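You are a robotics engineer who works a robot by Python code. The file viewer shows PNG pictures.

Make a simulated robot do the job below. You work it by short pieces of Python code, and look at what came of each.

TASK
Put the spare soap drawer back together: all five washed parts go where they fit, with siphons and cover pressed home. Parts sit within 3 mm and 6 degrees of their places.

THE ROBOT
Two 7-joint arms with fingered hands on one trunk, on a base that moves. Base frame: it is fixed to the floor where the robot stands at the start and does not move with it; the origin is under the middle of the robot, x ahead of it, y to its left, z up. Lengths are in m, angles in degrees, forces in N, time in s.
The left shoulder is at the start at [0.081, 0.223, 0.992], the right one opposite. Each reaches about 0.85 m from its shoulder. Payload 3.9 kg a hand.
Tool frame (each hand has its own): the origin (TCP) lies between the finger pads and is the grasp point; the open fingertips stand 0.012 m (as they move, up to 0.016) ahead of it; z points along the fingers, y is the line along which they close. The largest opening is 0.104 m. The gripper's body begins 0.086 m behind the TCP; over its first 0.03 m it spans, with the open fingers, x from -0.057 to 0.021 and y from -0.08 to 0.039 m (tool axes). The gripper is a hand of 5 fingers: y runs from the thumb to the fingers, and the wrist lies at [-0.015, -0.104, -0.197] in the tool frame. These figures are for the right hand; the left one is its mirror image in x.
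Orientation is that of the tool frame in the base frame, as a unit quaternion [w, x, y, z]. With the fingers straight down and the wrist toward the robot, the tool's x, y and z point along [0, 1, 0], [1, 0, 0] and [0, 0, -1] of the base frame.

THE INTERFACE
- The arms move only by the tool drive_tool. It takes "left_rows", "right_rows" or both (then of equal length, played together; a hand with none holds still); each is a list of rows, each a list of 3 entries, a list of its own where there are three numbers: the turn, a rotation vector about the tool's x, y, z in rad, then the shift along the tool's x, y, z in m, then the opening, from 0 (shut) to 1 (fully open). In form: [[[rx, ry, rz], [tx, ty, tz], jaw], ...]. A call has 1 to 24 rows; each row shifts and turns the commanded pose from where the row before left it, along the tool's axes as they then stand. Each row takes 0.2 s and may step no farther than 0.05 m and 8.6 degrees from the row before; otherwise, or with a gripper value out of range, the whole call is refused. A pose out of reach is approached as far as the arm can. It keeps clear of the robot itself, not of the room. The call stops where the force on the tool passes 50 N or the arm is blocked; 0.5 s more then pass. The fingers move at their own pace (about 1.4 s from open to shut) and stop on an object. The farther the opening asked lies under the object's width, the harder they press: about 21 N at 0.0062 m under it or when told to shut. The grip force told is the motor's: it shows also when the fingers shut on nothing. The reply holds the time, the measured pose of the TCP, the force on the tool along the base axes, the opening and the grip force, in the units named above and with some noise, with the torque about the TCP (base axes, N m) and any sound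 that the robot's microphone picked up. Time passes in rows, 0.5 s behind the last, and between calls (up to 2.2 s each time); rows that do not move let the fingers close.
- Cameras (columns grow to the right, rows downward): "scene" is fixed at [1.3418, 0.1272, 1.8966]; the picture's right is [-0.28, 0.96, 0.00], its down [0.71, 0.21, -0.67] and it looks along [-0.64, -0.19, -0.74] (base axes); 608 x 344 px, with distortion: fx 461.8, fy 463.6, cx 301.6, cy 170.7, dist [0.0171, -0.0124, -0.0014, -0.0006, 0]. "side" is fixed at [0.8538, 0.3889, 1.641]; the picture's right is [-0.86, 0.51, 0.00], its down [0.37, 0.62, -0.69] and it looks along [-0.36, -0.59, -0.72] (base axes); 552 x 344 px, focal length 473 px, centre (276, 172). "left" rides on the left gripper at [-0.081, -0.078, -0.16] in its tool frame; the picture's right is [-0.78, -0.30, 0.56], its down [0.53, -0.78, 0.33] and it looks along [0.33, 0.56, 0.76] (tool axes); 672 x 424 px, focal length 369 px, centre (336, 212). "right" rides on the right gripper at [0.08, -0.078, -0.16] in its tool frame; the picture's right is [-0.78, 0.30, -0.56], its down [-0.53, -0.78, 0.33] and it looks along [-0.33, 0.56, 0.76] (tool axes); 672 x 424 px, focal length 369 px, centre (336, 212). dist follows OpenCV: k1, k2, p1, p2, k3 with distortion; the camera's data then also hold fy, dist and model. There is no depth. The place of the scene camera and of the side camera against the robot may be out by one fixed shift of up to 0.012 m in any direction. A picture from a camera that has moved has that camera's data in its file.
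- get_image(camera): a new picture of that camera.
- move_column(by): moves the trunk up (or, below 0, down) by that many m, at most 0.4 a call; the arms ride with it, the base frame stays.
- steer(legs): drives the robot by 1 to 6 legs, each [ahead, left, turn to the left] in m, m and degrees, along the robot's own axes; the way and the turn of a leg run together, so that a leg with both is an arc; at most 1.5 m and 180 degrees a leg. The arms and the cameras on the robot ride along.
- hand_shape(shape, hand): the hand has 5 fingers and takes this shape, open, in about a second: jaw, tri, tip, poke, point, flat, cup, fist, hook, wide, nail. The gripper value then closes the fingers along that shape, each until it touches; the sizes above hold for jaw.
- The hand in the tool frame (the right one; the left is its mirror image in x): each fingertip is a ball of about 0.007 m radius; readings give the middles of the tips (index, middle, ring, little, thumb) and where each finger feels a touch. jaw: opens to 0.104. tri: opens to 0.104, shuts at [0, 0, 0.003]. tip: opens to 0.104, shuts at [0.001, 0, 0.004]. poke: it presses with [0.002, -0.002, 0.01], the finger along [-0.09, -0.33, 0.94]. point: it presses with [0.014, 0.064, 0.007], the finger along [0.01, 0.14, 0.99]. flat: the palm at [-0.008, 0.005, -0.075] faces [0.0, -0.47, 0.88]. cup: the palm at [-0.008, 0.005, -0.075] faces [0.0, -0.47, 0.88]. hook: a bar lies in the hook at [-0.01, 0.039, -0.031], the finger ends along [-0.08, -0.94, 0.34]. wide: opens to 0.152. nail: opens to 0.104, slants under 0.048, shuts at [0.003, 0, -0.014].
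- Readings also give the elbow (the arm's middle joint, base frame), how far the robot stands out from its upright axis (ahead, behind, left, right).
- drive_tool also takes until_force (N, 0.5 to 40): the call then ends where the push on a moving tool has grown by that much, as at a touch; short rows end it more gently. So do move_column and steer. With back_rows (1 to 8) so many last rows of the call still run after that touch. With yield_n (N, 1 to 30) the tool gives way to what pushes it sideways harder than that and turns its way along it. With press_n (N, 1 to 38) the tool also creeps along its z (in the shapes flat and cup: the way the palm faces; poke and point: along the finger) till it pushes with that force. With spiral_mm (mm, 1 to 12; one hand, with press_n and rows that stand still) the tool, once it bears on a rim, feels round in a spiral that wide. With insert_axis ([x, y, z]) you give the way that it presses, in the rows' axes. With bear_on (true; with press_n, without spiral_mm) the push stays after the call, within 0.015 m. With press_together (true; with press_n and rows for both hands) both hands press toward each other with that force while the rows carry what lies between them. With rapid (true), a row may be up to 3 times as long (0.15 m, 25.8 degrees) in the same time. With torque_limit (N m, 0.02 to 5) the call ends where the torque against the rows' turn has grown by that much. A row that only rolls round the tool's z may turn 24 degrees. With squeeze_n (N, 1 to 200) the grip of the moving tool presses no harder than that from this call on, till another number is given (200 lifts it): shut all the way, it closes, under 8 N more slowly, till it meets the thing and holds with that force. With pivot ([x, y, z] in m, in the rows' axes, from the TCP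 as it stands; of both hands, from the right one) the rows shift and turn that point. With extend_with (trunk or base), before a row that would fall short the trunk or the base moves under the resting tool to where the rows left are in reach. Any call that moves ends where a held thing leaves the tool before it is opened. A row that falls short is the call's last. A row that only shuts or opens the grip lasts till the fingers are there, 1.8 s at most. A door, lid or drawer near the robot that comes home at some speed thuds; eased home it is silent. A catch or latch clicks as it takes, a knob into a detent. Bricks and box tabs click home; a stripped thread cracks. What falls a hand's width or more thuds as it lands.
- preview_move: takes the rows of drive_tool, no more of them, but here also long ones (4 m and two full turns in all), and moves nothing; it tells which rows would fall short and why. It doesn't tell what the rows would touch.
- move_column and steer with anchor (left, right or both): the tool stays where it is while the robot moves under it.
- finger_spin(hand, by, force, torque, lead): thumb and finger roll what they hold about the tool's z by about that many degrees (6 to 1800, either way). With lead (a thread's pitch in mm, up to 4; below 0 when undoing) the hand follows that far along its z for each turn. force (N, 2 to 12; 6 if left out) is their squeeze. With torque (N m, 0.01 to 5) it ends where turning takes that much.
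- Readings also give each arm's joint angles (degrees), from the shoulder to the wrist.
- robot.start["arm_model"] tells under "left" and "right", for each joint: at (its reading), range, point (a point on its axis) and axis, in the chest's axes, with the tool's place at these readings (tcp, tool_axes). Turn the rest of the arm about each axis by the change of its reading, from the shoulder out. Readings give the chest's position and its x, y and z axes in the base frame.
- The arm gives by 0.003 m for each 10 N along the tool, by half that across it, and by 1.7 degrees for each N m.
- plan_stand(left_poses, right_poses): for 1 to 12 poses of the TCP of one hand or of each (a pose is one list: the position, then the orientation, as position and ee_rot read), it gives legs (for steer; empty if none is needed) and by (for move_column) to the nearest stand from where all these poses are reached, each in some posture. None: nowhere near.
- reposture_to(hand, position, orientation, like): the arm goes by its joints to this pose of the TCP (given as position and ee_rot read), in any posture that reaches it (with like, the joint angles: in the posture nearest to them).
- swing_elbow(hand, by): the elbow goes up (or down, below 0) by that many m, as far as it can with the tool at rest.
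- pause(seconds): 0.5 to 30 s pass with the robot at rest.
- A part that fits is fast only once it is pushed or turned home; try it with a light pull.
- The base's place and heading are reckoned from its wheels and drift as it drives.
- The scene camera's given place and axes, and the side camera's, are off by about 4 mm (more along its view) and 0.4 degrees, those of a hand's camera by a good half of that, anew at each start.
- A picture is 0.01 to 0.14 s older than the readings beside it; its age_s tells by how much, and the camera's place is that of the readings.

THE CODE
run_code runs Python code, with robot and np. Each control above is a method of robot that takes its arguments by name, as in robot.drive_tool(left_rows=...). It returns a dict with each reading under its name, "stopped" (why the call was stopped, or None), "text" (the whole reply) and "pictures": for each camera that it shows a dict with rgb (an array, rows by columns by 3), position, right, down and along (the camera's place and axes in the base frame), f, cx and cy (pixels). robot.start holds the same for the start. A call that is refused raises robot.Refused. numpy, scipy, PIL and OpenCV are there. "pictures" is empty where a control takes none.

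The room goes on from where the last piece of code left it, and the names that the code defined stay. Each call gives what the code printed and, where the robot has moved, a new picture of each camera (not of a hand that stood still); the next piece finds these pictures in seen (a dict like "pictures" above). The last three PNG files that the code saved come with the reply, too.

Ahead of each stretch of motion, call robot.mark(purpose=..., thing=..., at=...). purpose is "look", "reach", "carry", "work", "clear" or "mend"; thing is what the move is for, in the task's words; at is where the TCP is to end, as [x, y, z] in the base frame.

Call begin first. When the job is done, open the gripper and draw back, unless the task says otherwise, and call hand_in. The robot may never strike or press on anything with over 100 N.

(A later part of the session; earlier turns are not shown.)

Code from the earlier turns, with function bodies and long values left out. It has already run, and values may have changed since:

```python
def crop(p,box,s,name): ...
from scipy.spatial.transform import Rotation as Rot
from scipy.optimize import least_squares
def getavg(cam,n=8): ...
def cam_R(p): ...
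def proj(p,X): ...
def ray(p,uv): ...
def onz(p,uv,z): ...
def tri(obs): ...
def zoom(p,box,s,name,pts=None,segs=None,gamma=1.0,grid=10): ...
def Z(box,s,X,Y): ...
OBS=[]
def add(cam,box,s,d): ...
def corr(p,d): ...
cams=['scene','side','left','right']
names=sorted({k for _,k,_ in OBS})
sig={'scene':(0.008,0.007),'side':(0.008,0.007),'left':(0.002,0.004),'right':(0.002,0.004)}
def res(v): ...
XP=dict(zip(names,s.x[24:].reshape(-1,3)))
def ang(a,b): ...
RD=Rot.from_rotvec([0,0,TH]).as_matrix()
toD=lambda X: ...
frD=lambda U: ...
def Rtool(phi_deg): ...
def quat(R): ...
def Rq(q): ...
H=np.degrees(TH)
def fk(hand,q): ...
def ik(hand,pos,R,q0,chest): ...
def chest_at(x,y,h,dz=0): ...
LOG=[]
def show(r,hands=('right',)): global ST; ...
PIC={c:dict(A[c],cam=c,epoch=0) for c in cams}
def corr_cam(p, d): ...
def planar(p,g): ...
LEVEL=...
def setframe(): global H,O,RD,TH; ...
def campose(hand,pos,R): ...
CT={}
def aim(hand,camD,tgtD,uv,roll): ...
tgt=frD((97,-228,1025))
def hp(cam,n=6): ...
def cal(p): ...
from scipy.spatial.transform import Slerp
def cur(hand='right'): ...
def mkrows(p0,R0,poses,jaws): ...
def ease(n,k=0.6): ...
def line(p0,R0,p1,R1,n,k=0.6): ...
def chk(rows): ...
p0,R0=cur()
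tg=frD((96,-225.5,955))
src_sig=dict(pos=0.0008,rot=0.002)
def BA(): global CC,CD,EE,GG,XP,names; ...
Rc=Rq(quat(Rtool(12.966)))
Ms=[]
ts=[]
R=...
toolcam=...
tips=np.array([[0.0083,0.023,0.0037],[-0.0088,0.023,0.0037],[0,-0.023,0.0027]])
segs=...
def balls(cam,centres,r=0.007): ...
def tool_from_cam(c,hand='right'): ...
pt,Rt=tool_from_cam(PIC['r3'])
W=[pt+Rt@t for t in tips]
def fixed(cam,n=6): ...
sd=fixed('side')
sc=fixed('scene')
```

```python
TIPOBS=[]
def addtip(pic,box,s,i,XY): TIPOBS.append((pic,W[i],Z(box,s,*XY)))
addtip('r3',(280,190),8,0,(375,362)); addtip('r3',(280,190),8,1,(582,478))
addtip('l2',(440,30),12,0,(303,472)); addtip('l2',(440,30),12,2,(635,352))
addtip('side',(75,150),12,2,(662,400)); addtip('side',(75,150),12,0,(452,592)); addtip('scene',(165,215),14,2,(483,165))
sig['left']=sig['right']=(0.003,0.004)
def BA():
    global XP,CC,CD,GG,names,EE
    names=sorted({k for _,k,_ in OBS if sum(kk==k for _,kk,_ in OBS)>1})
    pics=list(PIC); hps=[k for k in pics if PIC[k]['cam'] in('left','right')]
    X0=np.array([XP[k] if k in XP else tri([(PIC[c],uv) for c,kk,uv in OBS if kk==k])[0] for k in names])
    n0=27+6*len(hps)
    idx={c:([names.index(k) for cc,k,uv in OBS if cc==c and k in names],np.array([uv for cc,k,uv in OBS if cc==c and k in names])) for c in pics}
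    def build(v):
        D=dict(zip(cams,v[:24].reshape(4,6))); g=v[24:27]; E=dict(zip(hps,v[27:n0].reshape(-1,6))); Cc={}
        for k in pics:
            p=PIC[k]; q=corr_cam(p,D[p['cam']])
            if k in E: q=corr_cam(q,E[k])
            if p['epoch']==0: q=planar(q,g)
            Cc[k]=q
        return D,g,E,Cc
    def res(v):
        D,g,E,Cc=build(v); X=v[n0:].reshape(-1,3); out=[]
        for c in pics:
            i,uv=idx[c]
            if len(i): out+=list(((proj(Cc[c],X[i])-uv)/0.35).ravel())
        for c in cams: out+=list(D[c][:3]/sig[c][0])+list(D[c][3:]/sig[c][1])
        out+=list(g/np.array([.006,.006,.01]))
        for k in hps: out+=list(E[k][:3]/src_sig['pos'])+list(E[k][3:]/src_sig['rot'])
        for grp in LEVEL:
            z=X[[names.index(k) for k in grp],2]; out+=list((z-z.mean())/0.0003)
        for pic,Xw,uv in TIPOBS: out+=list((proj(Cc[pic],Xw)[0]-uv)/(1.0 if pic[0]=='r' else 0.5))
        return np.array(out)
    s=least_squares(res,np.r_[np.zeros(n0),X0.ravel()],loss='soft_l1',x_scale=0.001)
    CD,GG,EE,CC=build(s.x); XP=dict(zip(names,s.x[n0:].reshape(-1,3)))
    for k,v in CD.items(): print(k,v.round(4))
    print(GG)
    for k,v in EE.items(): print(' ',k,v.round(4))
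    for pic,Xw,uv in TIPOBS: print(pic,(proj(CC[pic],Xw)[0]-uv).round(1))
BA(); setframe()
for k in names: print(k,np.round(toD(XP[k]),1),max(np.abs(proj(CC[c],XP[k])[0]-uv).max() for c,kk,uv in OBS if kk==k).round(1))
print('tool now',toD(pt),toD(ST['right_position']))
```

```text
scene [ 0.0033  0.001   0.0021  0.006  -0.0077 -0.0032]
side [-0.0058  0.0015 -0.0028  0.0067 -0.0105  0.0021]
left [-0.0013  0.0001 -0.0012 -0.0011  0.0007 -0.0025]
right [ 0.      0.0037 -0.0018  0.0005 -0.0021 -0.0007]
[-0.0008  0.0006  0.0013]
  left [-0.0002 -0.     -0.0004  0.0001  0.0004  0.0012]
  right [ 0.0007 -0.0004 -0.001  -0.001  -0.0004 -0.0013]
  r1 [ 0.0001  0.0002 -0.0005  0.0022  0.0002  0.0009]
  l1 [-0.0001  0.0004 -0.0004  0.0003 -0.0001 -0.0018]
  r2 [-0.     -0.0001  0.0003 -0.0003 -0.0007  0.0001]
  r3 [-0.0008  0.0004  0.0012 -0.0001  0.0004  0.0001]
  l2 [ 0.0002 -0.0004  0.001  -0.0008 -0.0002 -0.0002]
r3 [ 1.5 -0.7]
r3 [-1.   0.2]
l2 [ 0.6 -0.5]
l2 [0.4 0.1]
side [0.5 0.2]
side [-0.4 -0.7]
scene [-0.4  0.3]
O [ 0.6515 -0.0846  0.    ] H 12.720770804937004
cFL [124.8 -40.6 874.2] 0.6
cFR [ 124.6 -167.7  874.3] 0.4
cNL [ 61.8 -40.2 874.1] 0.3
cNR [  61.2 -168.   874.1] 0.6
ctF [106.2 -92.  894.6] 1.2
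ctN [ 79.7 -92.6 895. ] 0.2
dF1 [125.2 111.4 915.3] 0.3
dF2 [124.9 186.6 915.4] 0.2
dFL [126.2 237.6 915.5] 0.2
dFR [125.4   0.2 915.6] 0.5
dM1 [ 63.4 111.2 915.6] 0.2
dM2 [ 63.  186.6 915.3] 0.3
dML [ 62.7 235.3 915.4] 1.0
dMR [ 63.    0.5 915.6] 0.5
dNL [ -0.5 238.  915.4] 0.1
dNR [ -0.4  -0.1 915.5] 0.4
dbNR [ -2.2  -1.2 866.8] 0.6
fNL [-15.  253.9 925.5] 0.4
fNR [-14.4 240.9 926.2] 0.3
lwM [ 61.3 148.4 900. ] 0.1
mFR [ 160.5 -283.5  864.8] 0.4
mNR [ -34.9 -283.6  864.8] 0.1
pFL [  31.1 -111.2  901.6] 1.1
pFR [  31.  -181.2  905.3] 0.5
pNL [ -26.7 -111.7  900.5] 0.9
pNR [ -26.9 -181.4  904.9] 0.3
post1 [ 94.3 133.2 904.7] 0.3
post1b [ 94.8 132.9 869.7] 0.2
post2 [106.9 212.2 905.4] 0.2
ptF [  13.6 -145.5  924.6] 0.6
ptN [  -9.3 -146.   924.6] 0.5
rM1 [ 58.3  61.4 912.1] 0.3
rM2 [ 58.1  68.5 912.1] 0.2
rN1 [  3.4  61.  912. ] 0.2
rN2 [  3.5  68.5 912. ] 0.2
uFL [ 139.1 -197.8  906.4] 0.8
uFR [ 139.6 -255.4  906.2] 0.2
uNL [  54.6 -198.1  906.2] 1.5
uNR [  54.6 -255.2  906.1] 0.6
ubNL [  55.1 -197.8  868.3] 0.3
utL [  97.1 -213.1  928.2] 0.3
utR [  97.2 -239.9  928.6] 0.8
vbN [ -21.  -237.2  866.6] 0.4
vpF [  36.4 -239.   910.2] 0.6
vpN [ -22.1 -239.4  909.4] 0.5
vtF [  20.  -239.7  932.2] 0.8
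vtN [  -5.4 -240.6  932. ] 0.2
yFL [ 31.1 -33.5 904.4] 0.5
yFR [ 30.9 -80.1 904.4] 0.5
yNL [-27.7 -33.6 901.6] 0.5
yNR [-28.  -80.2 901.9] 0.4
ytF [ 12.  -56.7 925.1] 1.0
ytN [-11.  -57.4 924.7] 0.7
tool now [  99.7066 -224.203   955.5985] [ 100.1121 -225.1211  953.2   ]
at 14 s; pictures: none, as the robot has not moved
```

```python
def est(hand='right',pic=None):
    p,R=cur(hand)
    c=pic if pic is not None else robot.get_image(camera=hand)['pictures'][hand]
    p2,R2=tool_from_cam(c,hand)
    return 0.4*p+0.6*p2, Rot.from_matrix([R,R2]).mean().as_matrix()
def rdesc(R):
    # small rotation of the tool from the nearest upright pose, about u, v, z (deg)
    hd=np.degrees(np.arctan2(R[1,1],R[0,1])); e=Rot.from_matrix(R@Rtool(hd).T).as_rotvec()@RD
    return 'heading-H %.2f tilt_u %.2f tilt_v %.2f'%(hd-H,np.degrees(e[0]),np.degrees(e[1]))
p0,R0=est(); print(toD(p0),rdesc(R0))
tg=frD((97.1,-226.5,920))
ps=line(p0,R0,tg,Rtool(H),5); 
rows=mkrows(p0,R0,ps,[0.3,0.28,0.25,0.22,0.2])+[[[0,0,0],[0,0,0],0.0]]
robot.mark(purpose='reach',thing='liquid cup',at=[float(x) for x in tg])
r=robot.drive_tool(right_rows=rows); show(r); print(r['text'])
```

```text
[  99.8688 -224.5702  954.6391] heading-H -0.02 tilt_u -0.12 tilt_v 0.18
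t 16.2 stopped None
right pos [  98.4 -226.   921.3] F [-0.6, -0.5, -0.2] M [-0.01, -0.01, -0.01] w 0.0018 grip 20.5 q [106.1, 81.5, -68.4, 111.4, 80.5, -79.7, 30.5]
time_s: 16.2
left_position: [0.6628, 0.3131, 1.0037]
left_ee_rot: [0.3, 0.894, 0.326, -0.067]
left_ft_force: [0.7, 0.0, -0.4]
left_ft_torque: [-0.02, -0.01, 0.03]
left_width: 0.1035
left_finger_force: 0.1
left_shape: jaw
left_fingertips: [[-0.006, 0.0585, 0.003], [0.0117, 0.0591, 0.0038], [0.0278, 0.0606, -0.0001], [0.0436, 0.057, -0.019], [0.0005, -0.0591, 0.0015]]
left_joint angles: [83.1, 61.2, -39.0, 94.4, 129.8, -71.3, -22.9]
left_elbow: [0.3408, 0.5382, 0.9479]
right_position: [0.7972, -0.2834, 0.9213]
right_ee_rot: [-0.004, 0.625, 0.781, 0.001]
right_ft_force: [-0.6, -0.5, -0.2]
right_ft_torque: [-0.01, -0.01, -0.01]
right_width: 0.0018
right_finger_force: 20.5
right_shape: tri
right_fingertips: [[0.0084, 0.0067, 0.0044], [-0.009, 0.0072, 0.0028], [-0.0258, -0.0069, -0.0573], [-0.0358, -0.008, -0.0638], [0.0, -0.0062, 0.0018]]
right_touch: [[0.0086, 0.0024, 0.0036], [-0.0081, 0.0031, 0.0029], -, -, [0.0002, -0.0015, 0.0025]]
right_joint angles: [106.1, 81.5, -68.4, 111.4, 80.5, -79.7, 30.5]
right_elbow: [0.4851, -0.5043, 1.0043]
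right joints allow a turn about the tool's z of: [150.0, -150.0]
trunk travel left (down, up): [-0.125, 0.266]
robot x, y, heading: [0.2179, -0.0082, 13.3]
stands out: [0.583, 0.439, 0.579, 0.612]
chest position: [0.2596, 0.0002, 1.0037]
chest axes: [[0.9431, 0.223, -0.2468], [-0.23, 0.9732, 0.0003], [0.2403, 0.0565, 0.9691]]
at 16 s; pictures: scene, right, side
```

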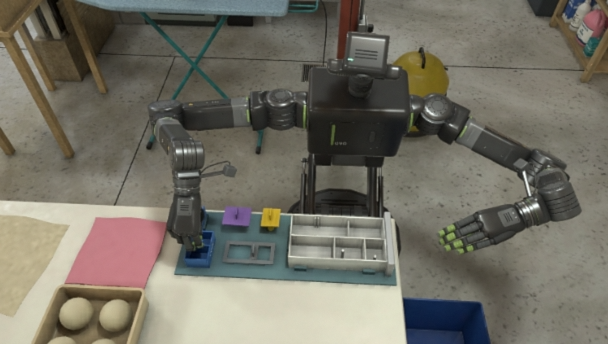

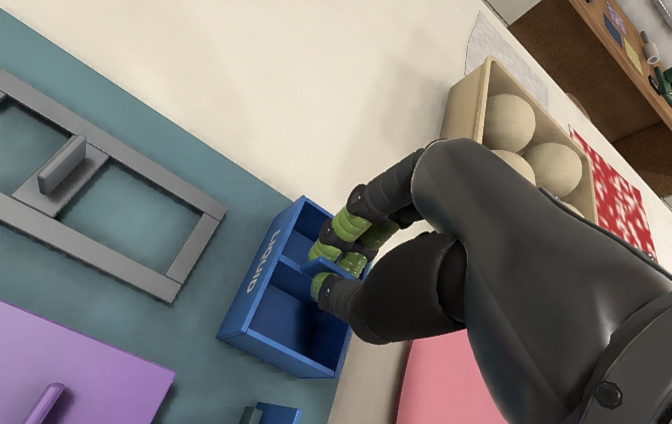

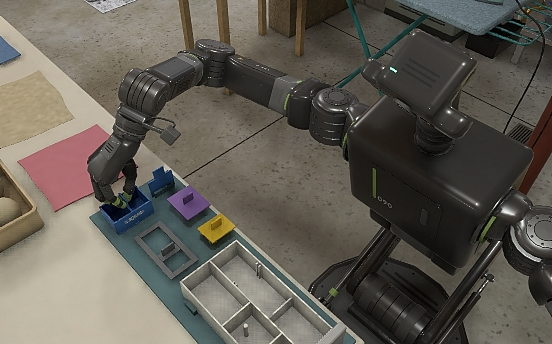

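```python
PIC4=hp('right')
def sm(t): t=np.clip(t,0,1); return t*t*(3-2*t)
def arc(p0,R0,p1,R1,ztop,n,up=0.3,down=0.25,xy=(0.15,0.9)):
    sl=Slerp([0,1],Rot.from_matrix([R0,R1])); out=[]
    for t in np.arange(1,n+1)/n:
        w=np.clip((t-xy[0])/(xy[1]-xy[0]),0,1); s=0.75*sm(w)+0.25*w
        z=p0[2]+(ztop-p0[2])*sm(t/up)+(p1[2]-ztop)*sm((t-(1-down))/down)
        p=p0+(p1-p0)*s; p[2]=z; out.append((p,sl(min(s,1)).as_matrix()))
    return out
p0,R0=est(pic=PIC4); print(toD(p0),rdesc(R0))
tg=frD((31.3,193,987))
ps=arc(p0,R0,tg,Rtool(H+90),1.000,22,up=0.27,xy=(0.16,0.97))
rows=mkrows(p0,R0,ps,[0]*len(ps)); print(chk(rows)); print(np.array([toD(p) for p,_ in ps]).round())
pv=robot.preview_move(right_rows=rows)['text']; print(pv)
if pv.startswith('every row'):
    robot.mark(purpose='carry',thing='liquid cup',at=[float(x) for x in frD((31.3,193,925))])
    r=robot.drive_tool(right_rows=rows); show(r); print(r.get('right_touch'))
```

```text
[  97.4125 -226.3305  919.6608] heading-H -0.01 tilt_u 0.37 tilt_v 0.28
(np.float64(0.0327), np.float64(6.9))
[[  97. -226.  926.]
 [  97. -226.  941.]
 [  97. -226.  960.]
 [  97. -223.  980.]
 [  95. -211.  995.]
 [  92. -195. 1000.]
 [  89. -175. 1000.]
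 [  85. -150. 1000.]
 [  81. -123. 1000.]
 [  77.  -94. 1000.]
 [  72.  -63. 1000.]
 [  67.  -31. 1000.]
 [  61.    2. 1000.]
 [  56.   34. 1000.]
 [  52.   65. 1000.]
 [  47.   94. 1000.]
 [  43.  121. 1000.]
 [  39.  144.  998.]
 [  36.  164.  994.]
 [  33.  180.  991.]
 [  32.  191.  988.]
 [  31.  193.  987.]]
every row is in reach
right fingertips at the last pose, as now bent (base frame): [[0.631, 0.117, 0.982], [0.647, 0.12, 0.983], [0.665, 0.11, 1.044], [0.676, 0.112, 1.05], [0.641, 0.106, 0.984]]
t 21.7 stopped None
right pos [ 32.2 192.3 986.1] F [-0.3, -0.7, 0.3] M [0.0, -0.02, 0.02] w 0.0008 grip 21.0 q [113.3, 25.0, -64.6, 99.7, 109.3, -80.3, -8.5]
[[0.0091, 0.0028, 0.0033], [-0.0092, 0.0027, 0.0034], None, None, [0.0, -0.0011, 0.0033]]
at 22 s; pictures: scene, right, side
```

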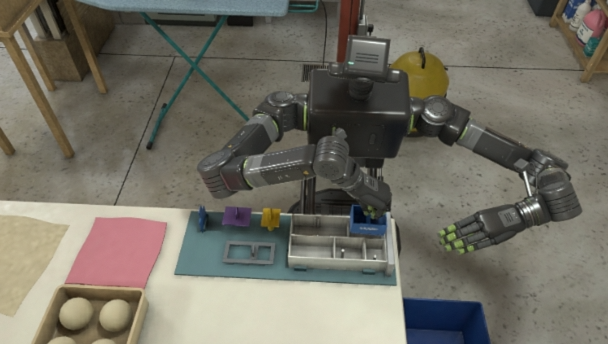

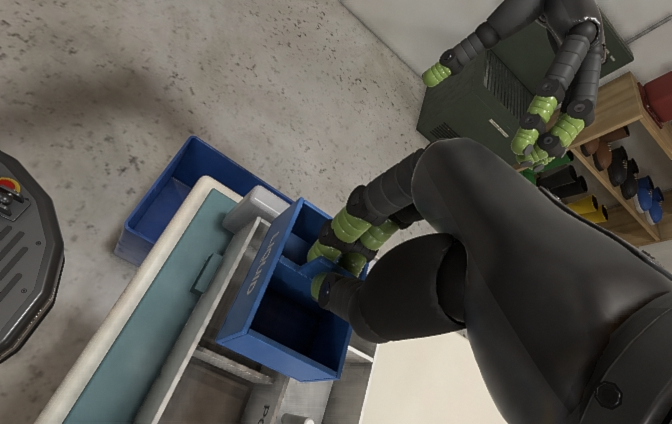

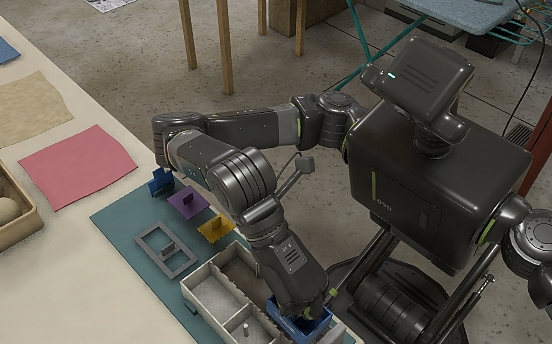

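```python
# drawer wire model (mm, drawer frame)
ZT=915.5; ZF=869.7; WT=1.3
def rect(u0,u1,v0,v1,z): 
    c=[(u0,v0,z),(u1,v0,z),(u1,v1,z),(u0,v1,z)]; return [(c[i],c[(i+1)%4]) for i in range(4)]
def drawer_segs():
    s=rect(-0.3-WT,125.4+WT,-WT,237.7+WT,ZT)+rect(-0.3+WT,62.6-WT,WT,237.7-WT,ZT)+rect(62.6+WT,125.4-WT,WT,111.3-WT,ZT)+rect(62.6+WT,125.4-WT,111.3+WT,186.5-WT,ZT)+rect(62.6+WT,125.4-WT,186.5+WT,237.7-WT,ZT)+rect(1,61.3,148.4-WT,148.4+WT,900)
    return [(frD(a),frD(b)) for a,b in s]
R5=hp('right'); L5=hp('left'); S5=fixed('scene'); D5=fixed('side')
def l2cal(p): return corr_cam(cal(p),EE['l2'])
zoom(cal(R5),(130,160,400,424),5,'a.png',segs=drawer_segs(),gamma=0.6)
zoom(l2cal(L5),(400,70,610,250),7,'b.png',segs=drawer_segs(),gamma=1.0)
zoom(S5,(320,190,410,275),14,'c.png',segs=drawer_segs(),gamma=0.7)
print((L5['position']-PIC['l2']['position'])*1000)
```

```text
[ 0.1 -0.6  0. ]
at 22 s; pictures: a.png, b.png, c.png
```

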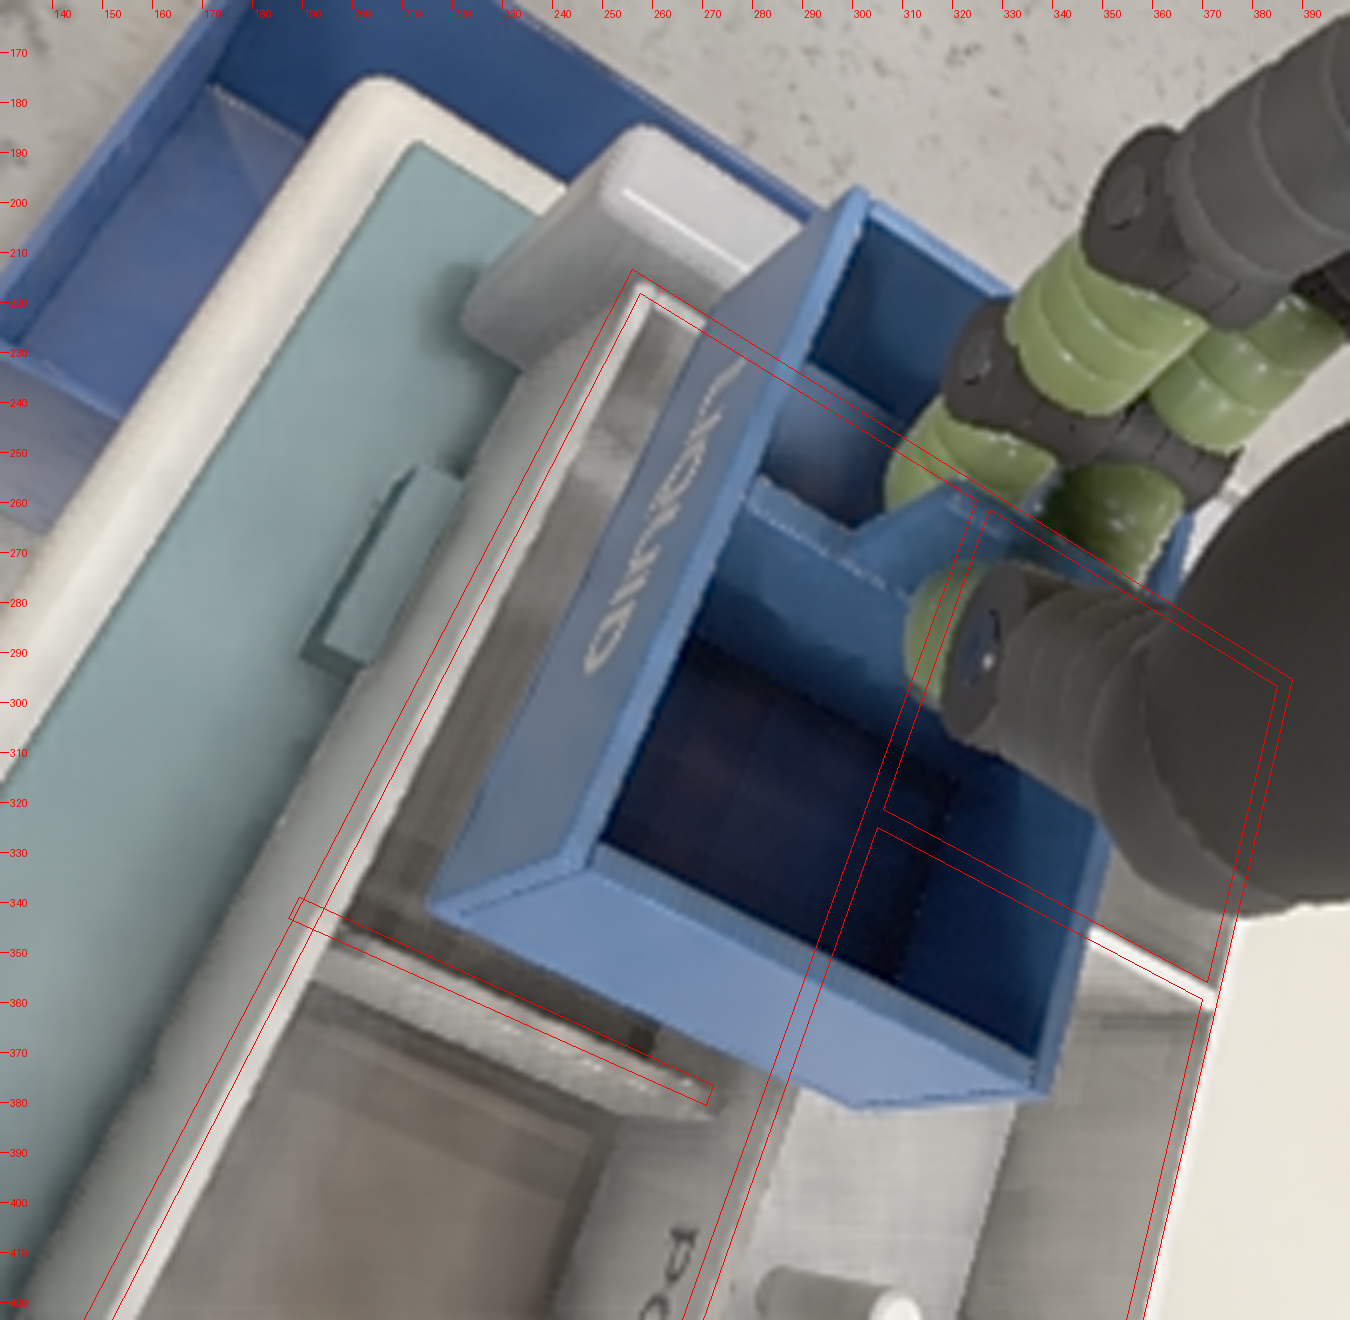

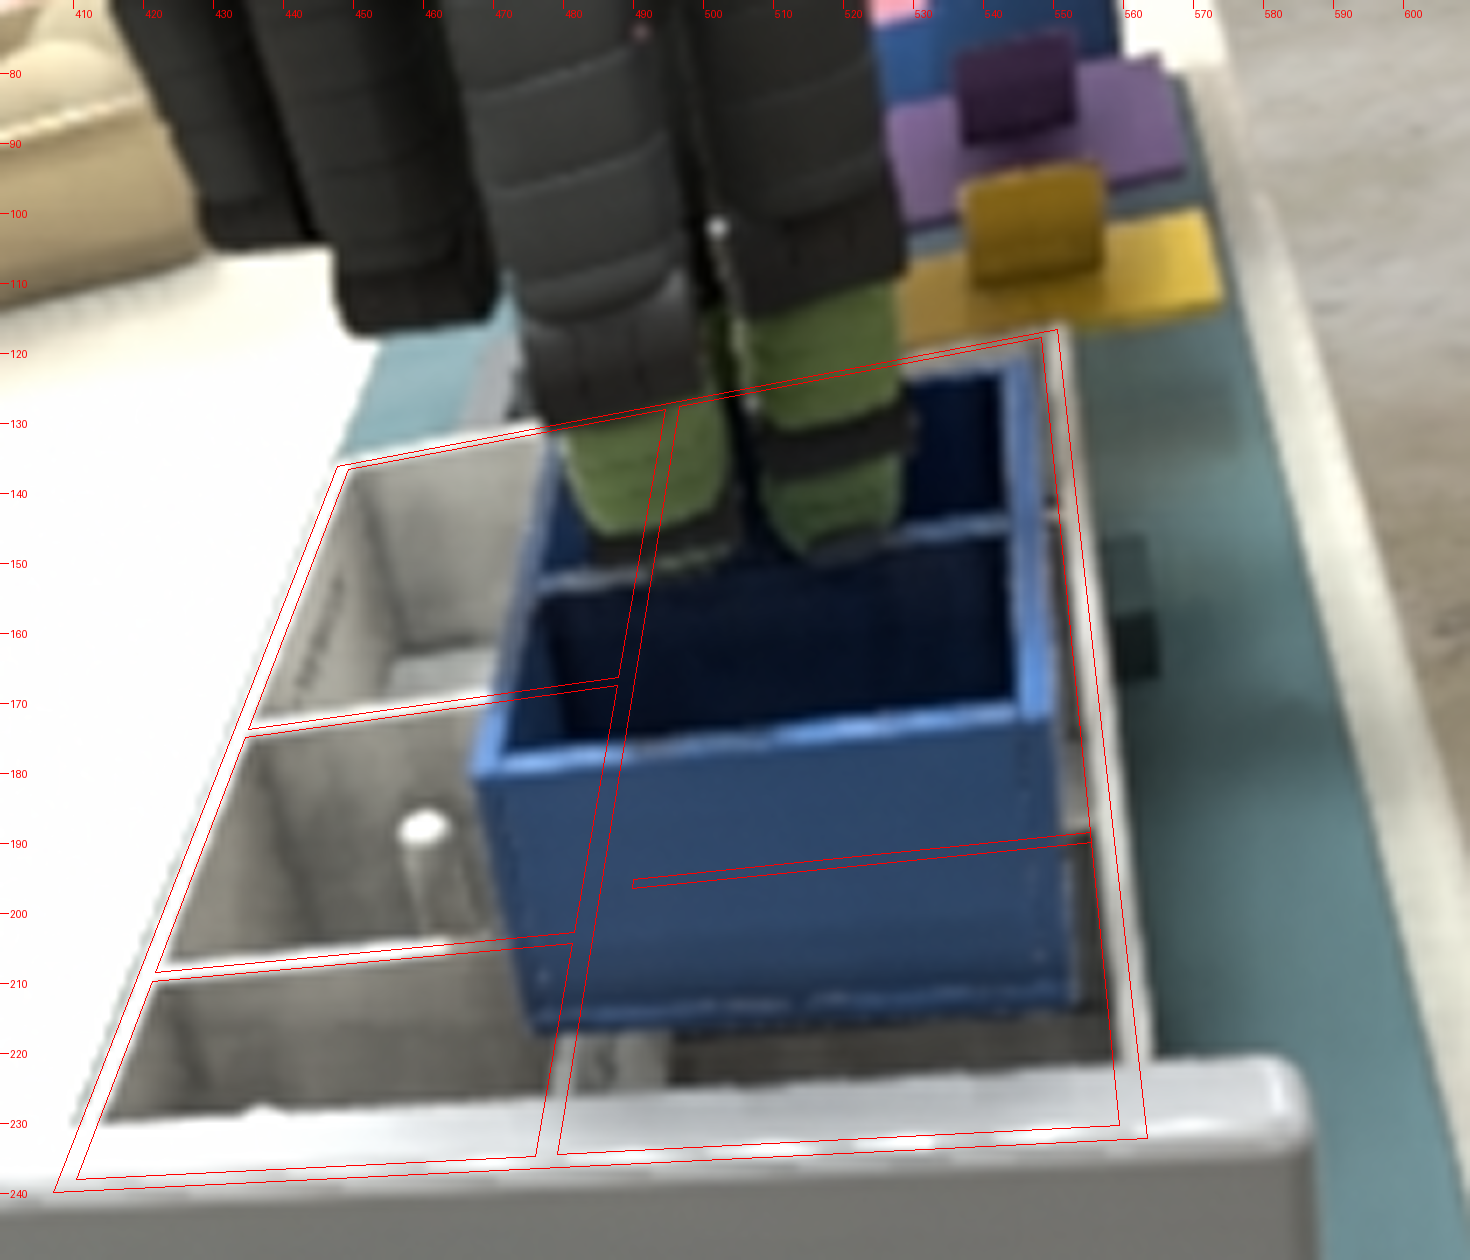

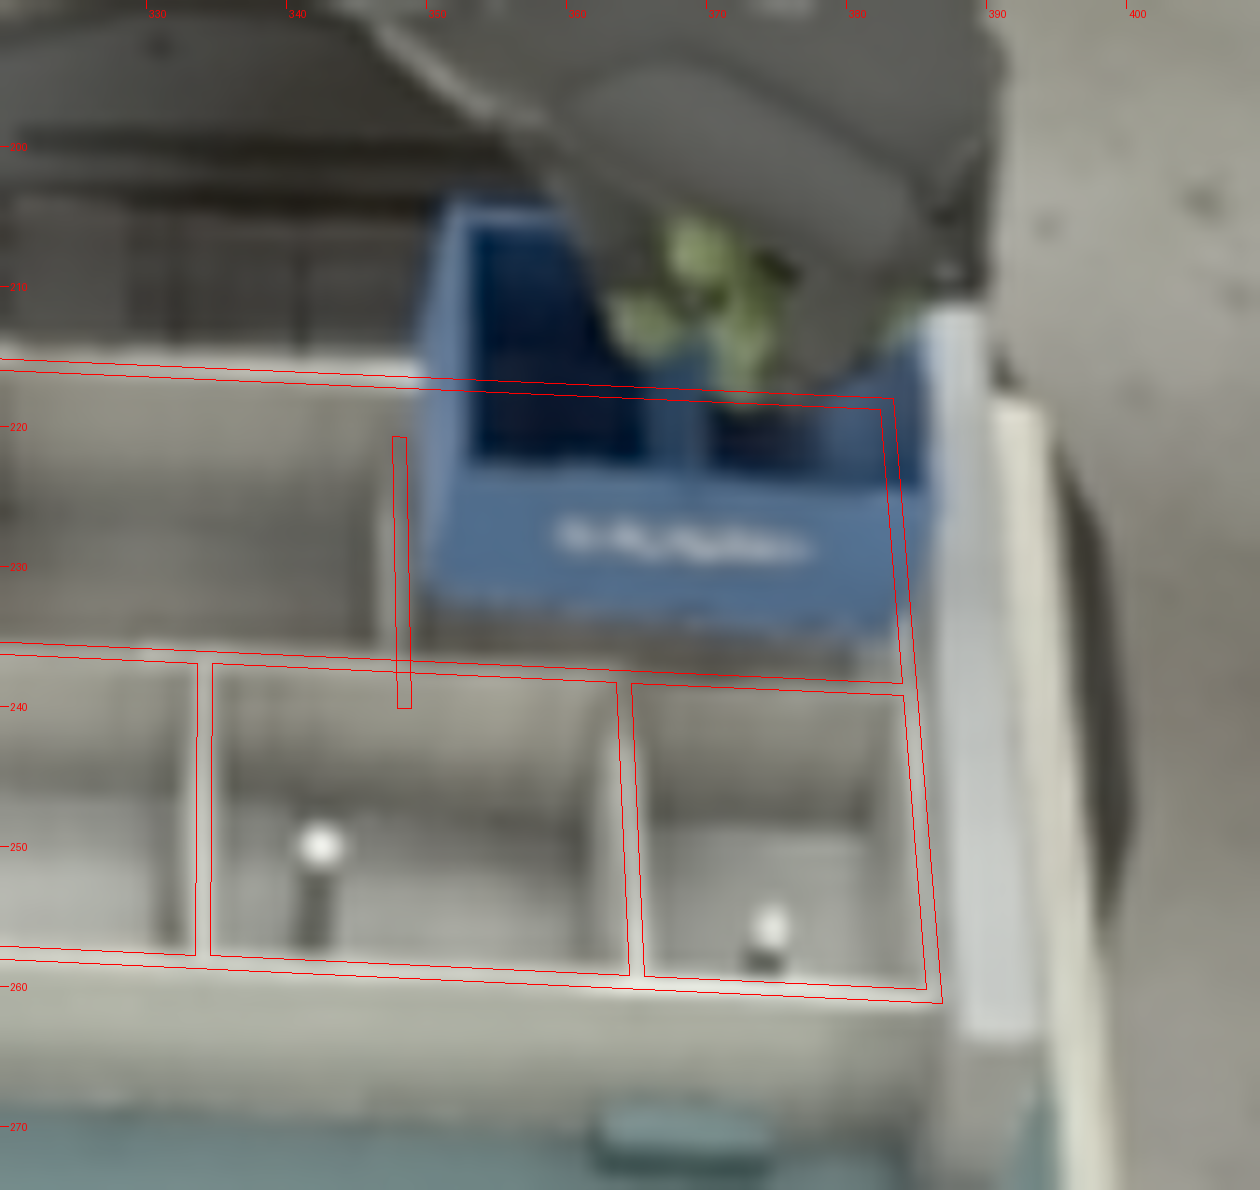

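```python
def solve_part(camsd,obs,pose0,psig,verbose=True):
    # camsd: key->(camera,(sig_pos,sig_rot)); obs: (key,'D'/'P',point or (a,b) in mm,uv[,sigma]); pose in drawer frame: mm, deg
    keys=list(camsd)
    def unpack(v):
        Cc={k:corr_cam(camsd[k][0],v[6+6*i:12+6*i]) for i,k in enumerate(keys)}
        return v[:3]*1000,Rot.from_rotvec(v[3:6]).as_matrix(),Cc
    def errs(v):
        t,R,Cc=unpack(v); out=[]
        for o in obs:
            k,fr,g,uv=o[:4]; g=np.array(g,float); X=frD(g if fr=='D' else g@R.T+t); q=proj(Cc[k],X)
            if g.ndim==1: out.append(q[0]-uv)
            else:
                d=q[1]-q[0]; d/=np.linalg.norm(d); e=uv-q[0]; out.append(np.array([d[0]*e[1]-d[1]*e[0]]))
        return out
    v0=np.r_[np.array(pose0[:3])/1000,np.radians(pose0[3:]),np.zeros(6*len(keys))]
    def res(v):
        out=[e/(o[4] if len(o)>4 else 0.4) for e,o in zip(errs(v),obs)]
        out.append((v[:6]-v0[:6])/np.r_[np.array(psig[:3])/1000,np.radians(psig[3:])])
        for i,k in enumerate(keys):
            sp,sr=camsd[k][1]; out.append(v[6+6*i:12+6*i]/np.r_[[sp]*3,[sr]*3])
        return np.concatenate(out)
    s=least_squares(res,v0,loss='soft_l1',x_scale=0.001); t,R,Cc=unpack(s.x)
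    cov=np.linalg.inv(s.jac.T@s.jac); sd=np.sqrt(np.diag(cov))[:6]
    if verbose:
        print('part',t.round(2),'rot(u,v,z)',np.degrees(s.x[3:6]).round(2),'sd',(sd[:3]*1000).round(2),np.degrees(sd[3:]).round(2))
        for i,k in enumerate(keys): print(' ',k,(s.x[6+6*i:9+6*i]*1000).round(1),np.degrees(s.x[9+6*i:12+6*i]).round(2),[e.round(1).tolist() for e,o in zip(errs(s.x),obs) if o[0]==k])
    return t,R,Cc
def mk(key,box,s,items): return [(key,it[0],it[1],Z(box,s,*it[2]))+tuple(it[3:]) for it in items]
UN,UM,UF=-0.3,62.7,125.4; V1,V2,VL=111.3,186.5,237.7
eN_in=((UN+WT,0,ZT),(UN+WT,237,ZT)); eN_out=((UN-WT,0,ZT),(UN-WT,237,ZT))
eF_in=((UF-WT,0,ZT),(UF-WT,237,ZT)); eF_out=((UF+WT,0,ZT),(UF+WT,237,ZT))
eV=lambda v,z=ZT:((0,v,z),(125,v,z))
eU=lambda u,z=ZT:((u,0,z),(u,237,z))
a,b,h=28.65,42.3,41.2   # cup: origin at rim centre
obs=mk('R',(130,160),5,[('P',(-a,b,0),(858,184)),('P',(-a,-b,0),(562,860),0.8),('P',(a,-b,0),(1050,1099)),('P',(-a,-b,-h),(425,905),0.8),('P',(a,-b,-h),(855,1110),0.8),
  ('D',(UN+WT,VL-WT,ZT),(655,302)),('D',eN_in,(345,928)),('D',eN_in,(137,1318)),('D',eN_out,(112,1315)),('D',eV(V2+WT),(1100,927)),('D',eV(V2-WT),(1100,950)),('D',(UF-WT,V2+WT,ZT),(1212,987)),('D',(94.3,133.2,905),(897,1310))])
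obs+=mk('L',(400,70),7,[('P',(a,b,0),(469,775)),('P',(-a,b,0),(1052,716)),('P',(-a,-b,0),(1030,358)),('P',(a,b,-h),(534,1036)),('P',(-a,b,-h),(1074,1003)),
  ('D',(94.3,133.2,905),(424,826)),('D',(UF,V1,ZT),(243,728)),('D',(UF,V2,ZT),(148,977)),('D',(UN,0,ZT),(1055,330)),('D',(UF,0,ZT),(346,465)),('D',eU(UN),(1138,1040))])
obs+=mk('S',(320,190),14,[('P',(-a,-b,0),(447,198)),('P',(a,-b,-h),(422,598)),('P',(a,b,-h),(893,638))])
camsd={'R':(cal(R5),(0.002,0.004)),'L':(l2cal(L5),(0.001,0.002)),'S':(S5,(0.0002,0.0003))}
t,Rp,Cc=solve_part(camsd,obs,(31,193,973,0,0,0),(5,5,5,5,5,5))
def box_segs(t,R,a,b,h,top=0):
    s=rect(-a,a,-b,b,top)+rect(-a,a,-b,b,top-h)+[((x,y,top),(x,y,top-h)) for x in(-a,a) for y in(-b,b)]
    return [(frD(R@np.array(p)+t),frD(R@np.array(q)+t)) for p,q in s]
print('bottom centre',t+Rp@[0,0,-h])
p0,R0=est(pic=R5); print('tool',toD(p0),rdesc(R0))
sg=drawer_segs()+box_segs(t,Rp,a,b,h)
zoom(Cc['R'],(130,160,400,424),5,'a.png',segs=sg,gamma=0.6)
zoom(Cc['L'],(400,70,610,250),7,'b.png',segs=sg,gamma=1.0)
```

```text
part [ 32.42 193.15 972.88] rot(u,v,z) [-3.32 -1.75 -0.47] sd [0.27 0.48 0.53] [0.46 0.33 0.19]
  R [-2.1 -4.1 -0.9] [ 0.56 -0.07  0.34] [[0.1, 0.2], [0.2, -0.4], [-0.2, -0.9], [-0.3, 1.3], [-0.3, 0.1], [-0.1, 0.1], [1.5], [-0.2], [0.1], [-0.1], [0.4], [0.2, 0.2], [0.5, 0.3]]
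  L [-0.5 -0.3  1. ] [ 0.06 -0.   -0.02] [[1.3, -1.5], [-0.1, -1.1], [-0.2, -1.0], [0.0, 0.9], [-0.3, 2.2], [-0.1, 0.3], [0.1, 0.6], [0.4, -0.1], [0.1, 0.0], [0.1, -0.0], [-0.7]]
  S [-0.   0.1 -0. ] [ 0.01  0.   -0.  ] [[0.0, 0.4], [-0.2, 0.2], [0.0, 0.2]]
bottom centre [ 33.6748 190.7562 931.7685]
tool [ 33.1776 191.9811 985.4357] heading-H 89.69 tilt_u -0.12 tilt_v -0.25
at 22 s; pictures: a.png, b.png
```

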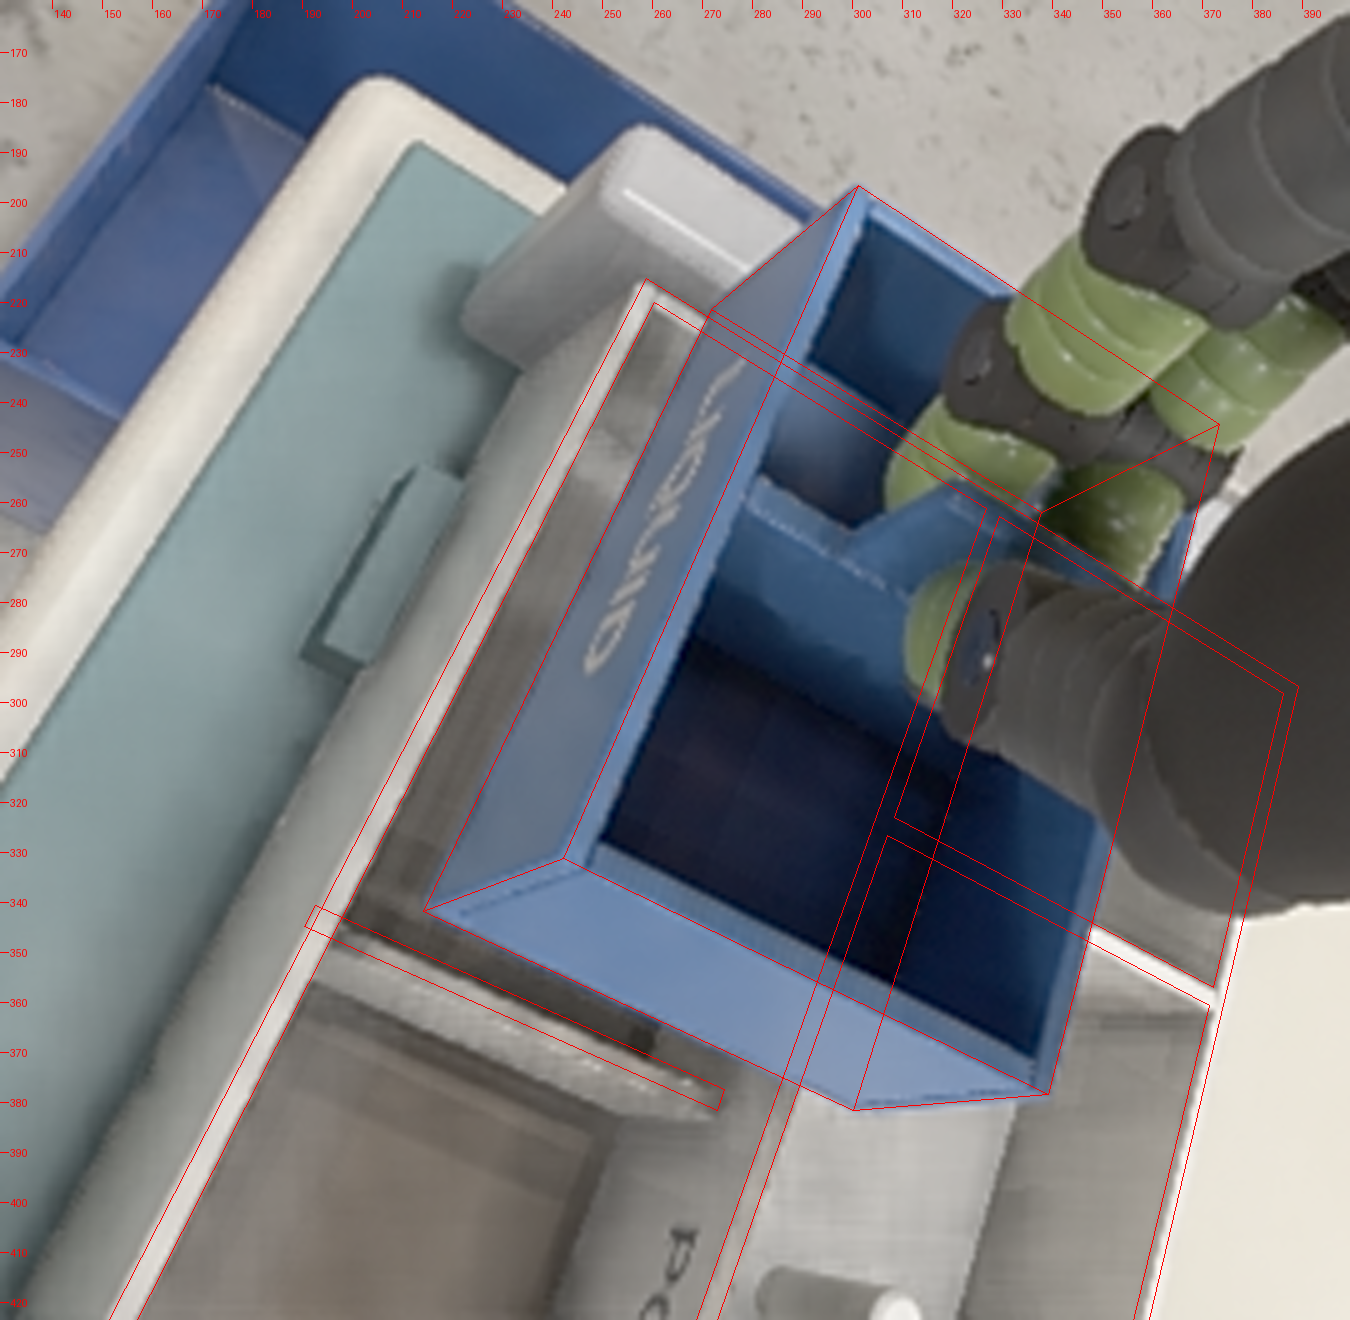

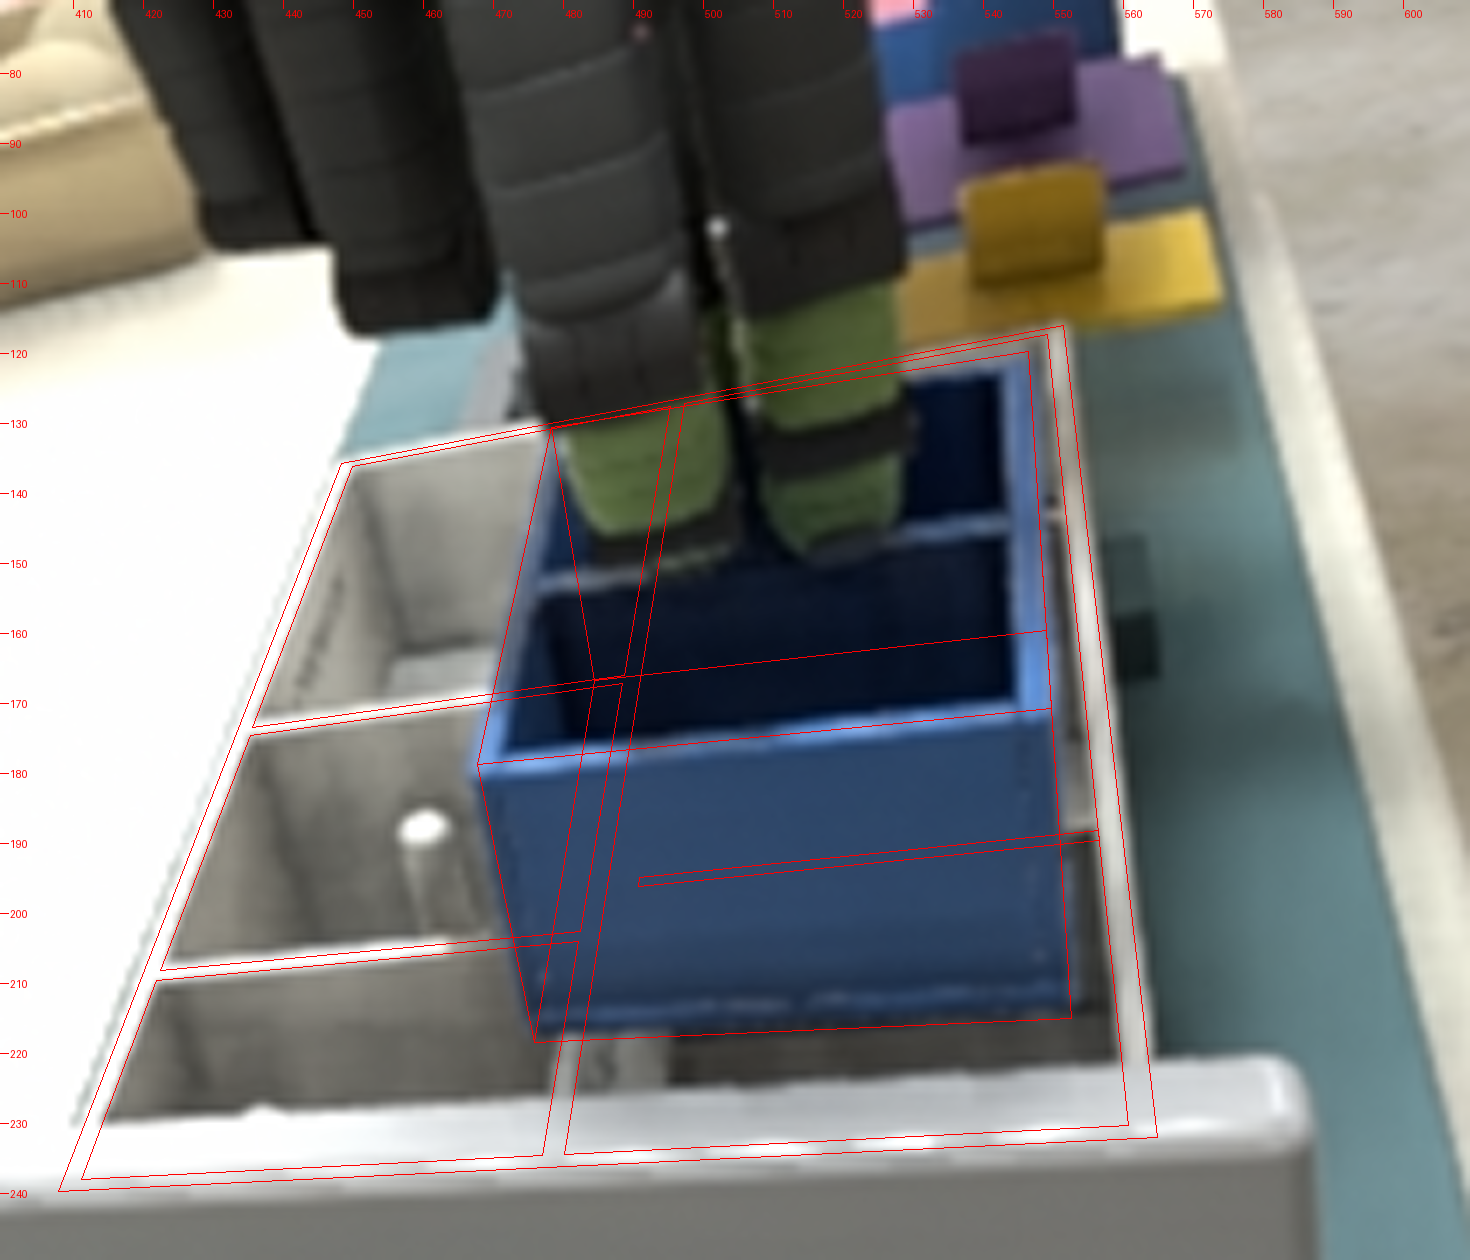

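```python
def cupobs(a,b,h):
    obs=mk('R',(130,160),5,[('P',(-a,b,0),(858,184)),('P',(-a,-b,0),(562,860),0.8),('P',(a,-b,0),(1050,1099)),('P',(-a,-b,-h),(425,905),0.6),('P',(a,-b,-h),(855,1110),0.6),
  ('D',(UN+WT,VL-WT,ZT),(655,302)),('D',eN_in,(345,918),1),('D',eN_in,(137,1318)),('D',eN_out,(112,1315)),('D',eV(V2+WT),(1100,927)),('D',eV(V2-WT),(1100,950)),('D',(UF-WT,V2+WT,ZT),(1212,987)),('D',(94.3,133.2,905),(897,1310))])
    obs+=mk('L',(400,70),7,[('P',(a,b,0),(470,777)),('P',(-a,b,0),(1052,718)),('P',(-a,-b,0),(1030,358)),('P',(a,b,-h),(534,1036)),('P',(-a,b,-h),(1074,1003)),
  ('D',(94.3,133.2,905),(424,826)),('D',(UF,V1,ZT),(243,728)),('D',(UF,V2,ZT),(148,977)),('D',(UN,0,ZT),(1055,330)),('D',(UF,0,ZT),(346,465)),('D',eU(UN),(1138,1040))])
    obs+=mk('S',(320,190),14,[('P',(-a,-b,0),(447,198)),('P',(a,-b,-h),(422,598)),('P',(a,b,-h),(893,638))])
    return obs
for a,b,h in [(28.65,42.3,38.5),(28.8,42.5,38.0),(28.8,42.5,39.0)]:
    t,Rp,Cc=solve_part(camsd,cupobs(a,b,h),(31,193,973,0,0,0),(5,5,5,5,5,5)); print('bottom centre',t+Rp@[0,0,-h])
zoom(cal(PIC4),(130,160,400,424),5,'a.png',pts=np.array(list(XP.values())),gamma=0.6)
```

```text
part [ 32.71 193.22 971.82] rot(u,v,z) [-3.45 -0.93 -0.66] sd [0.27 0.38 0.38] [0.33 0.29 0.18]
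  R [-2.5 -3.9 -0.4] [ 0.55 -0.16  0.31] [[0.1, 0.5], [0.2, -0.5], [-1.3, -0.6], [0.2, 0.4], [0.3, -0.0], [-0.3, -0.1], [0.8], [-0.0], [0.3], [-0.1], [0.4], [0.3, 0.2], [0.5, 0.5]]
  L [-0.3 -0.2  1.7] [ 0.05 -0.02 -0.  ] [[1.0, -0.1], [-0.4, -0.4], [-0.2, -0.3], [0.0, -0.0], [0.0, 0.4], [-0.1, 0.4], [0.1, 0.6], [0.3, -0.1], [0.2, -0.0], [0.1, -0.1], [-0.5]]
  S [ 0.  0. -0.] [ 0. -0. -0.] [[0.1, 0.6], [-0.1, -0.2], [0.1, -0.0]]
bottom centre [ 33.3259 190.8986 933.3986]
part [ 32.84 193.15 971.59] rot(u,v,z) [-3.32 -0.78 -0.65] sd [0.26 0.36 0.36] [0.31 0.29 0.18]
  R [-2.6 -3.4 -0.9] [ 0.41 -0.2   0.3 ] [[0.1, 0.3], [-0.1, -0.5], [-1.4, -0.4], [0.2, 0.2], [0.5, 0.1], [-0.3, -0.0], [0.8], [-0.1], [0.3], [-0.1], [0.4], [0.2, 0.2], [0.5, 0.4]]
  L [-0.4 -0.1  1.6] [ 0.05 -0.02  0.  ] [[0.7, 0.2], [-0.3, -0.2], [-0.2, -0.2], [-0.2, -0.2], [0.2, 0.1], [-0.1, 0.3], [0.1, 0.6], [0.3, -0.1], [0.2, -0.0], [0.1, -0.1], [-0.5]]
  S [ 0.  0. -0.] [ 0. -0. -0.] [[-0.0, 0.7], [-0.2, -0.2], [0.2, -0.0]]
bottom centre [ 33.3441 190.9455 933.6568]
part [ 32.75 193.19 972.  ] rot(u,v,z) [-3.42 -1.01 -0.58] sd [0.26 0.37 0.39] [0.38 0.3  0.19]
  R [-2.4 -3.5 -1.1] [ 0.43 -0.15  0.32] [[0.1, 0.2], [0.1, -0.6], [-0.9, -0.6], [-0.0, 0.5], [0.3, 0.2], [-0.2, 0.0], [0.7], [-0.1], [0.2], [-0.1], [0.5], [0.2, 0.2], [0.5, 0.3]]
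  L [-0.6 -0.2  1.1] [ 0.06 -0.01 -0.01] [[0.7, -0.3], [-0.3, -0.5], [-0.3, -0.6], [-0.2, 0.2], [0.1, 0.7], [-0.1, 0.3], [0.1, 0.6], [0.4, -0.1], [0.1, 0.0], [0.1, -0.1], [-0.6]]
  S [-0.  0. -0.] [ 0.01  0.   -0.  ] [[-0.0, 0.6], [-0.2, -0.1], [0.2, 0.1]]
bottom centre [ 33.4251 190.8564 933.0753]
at 22 s; pictures: a.png
```

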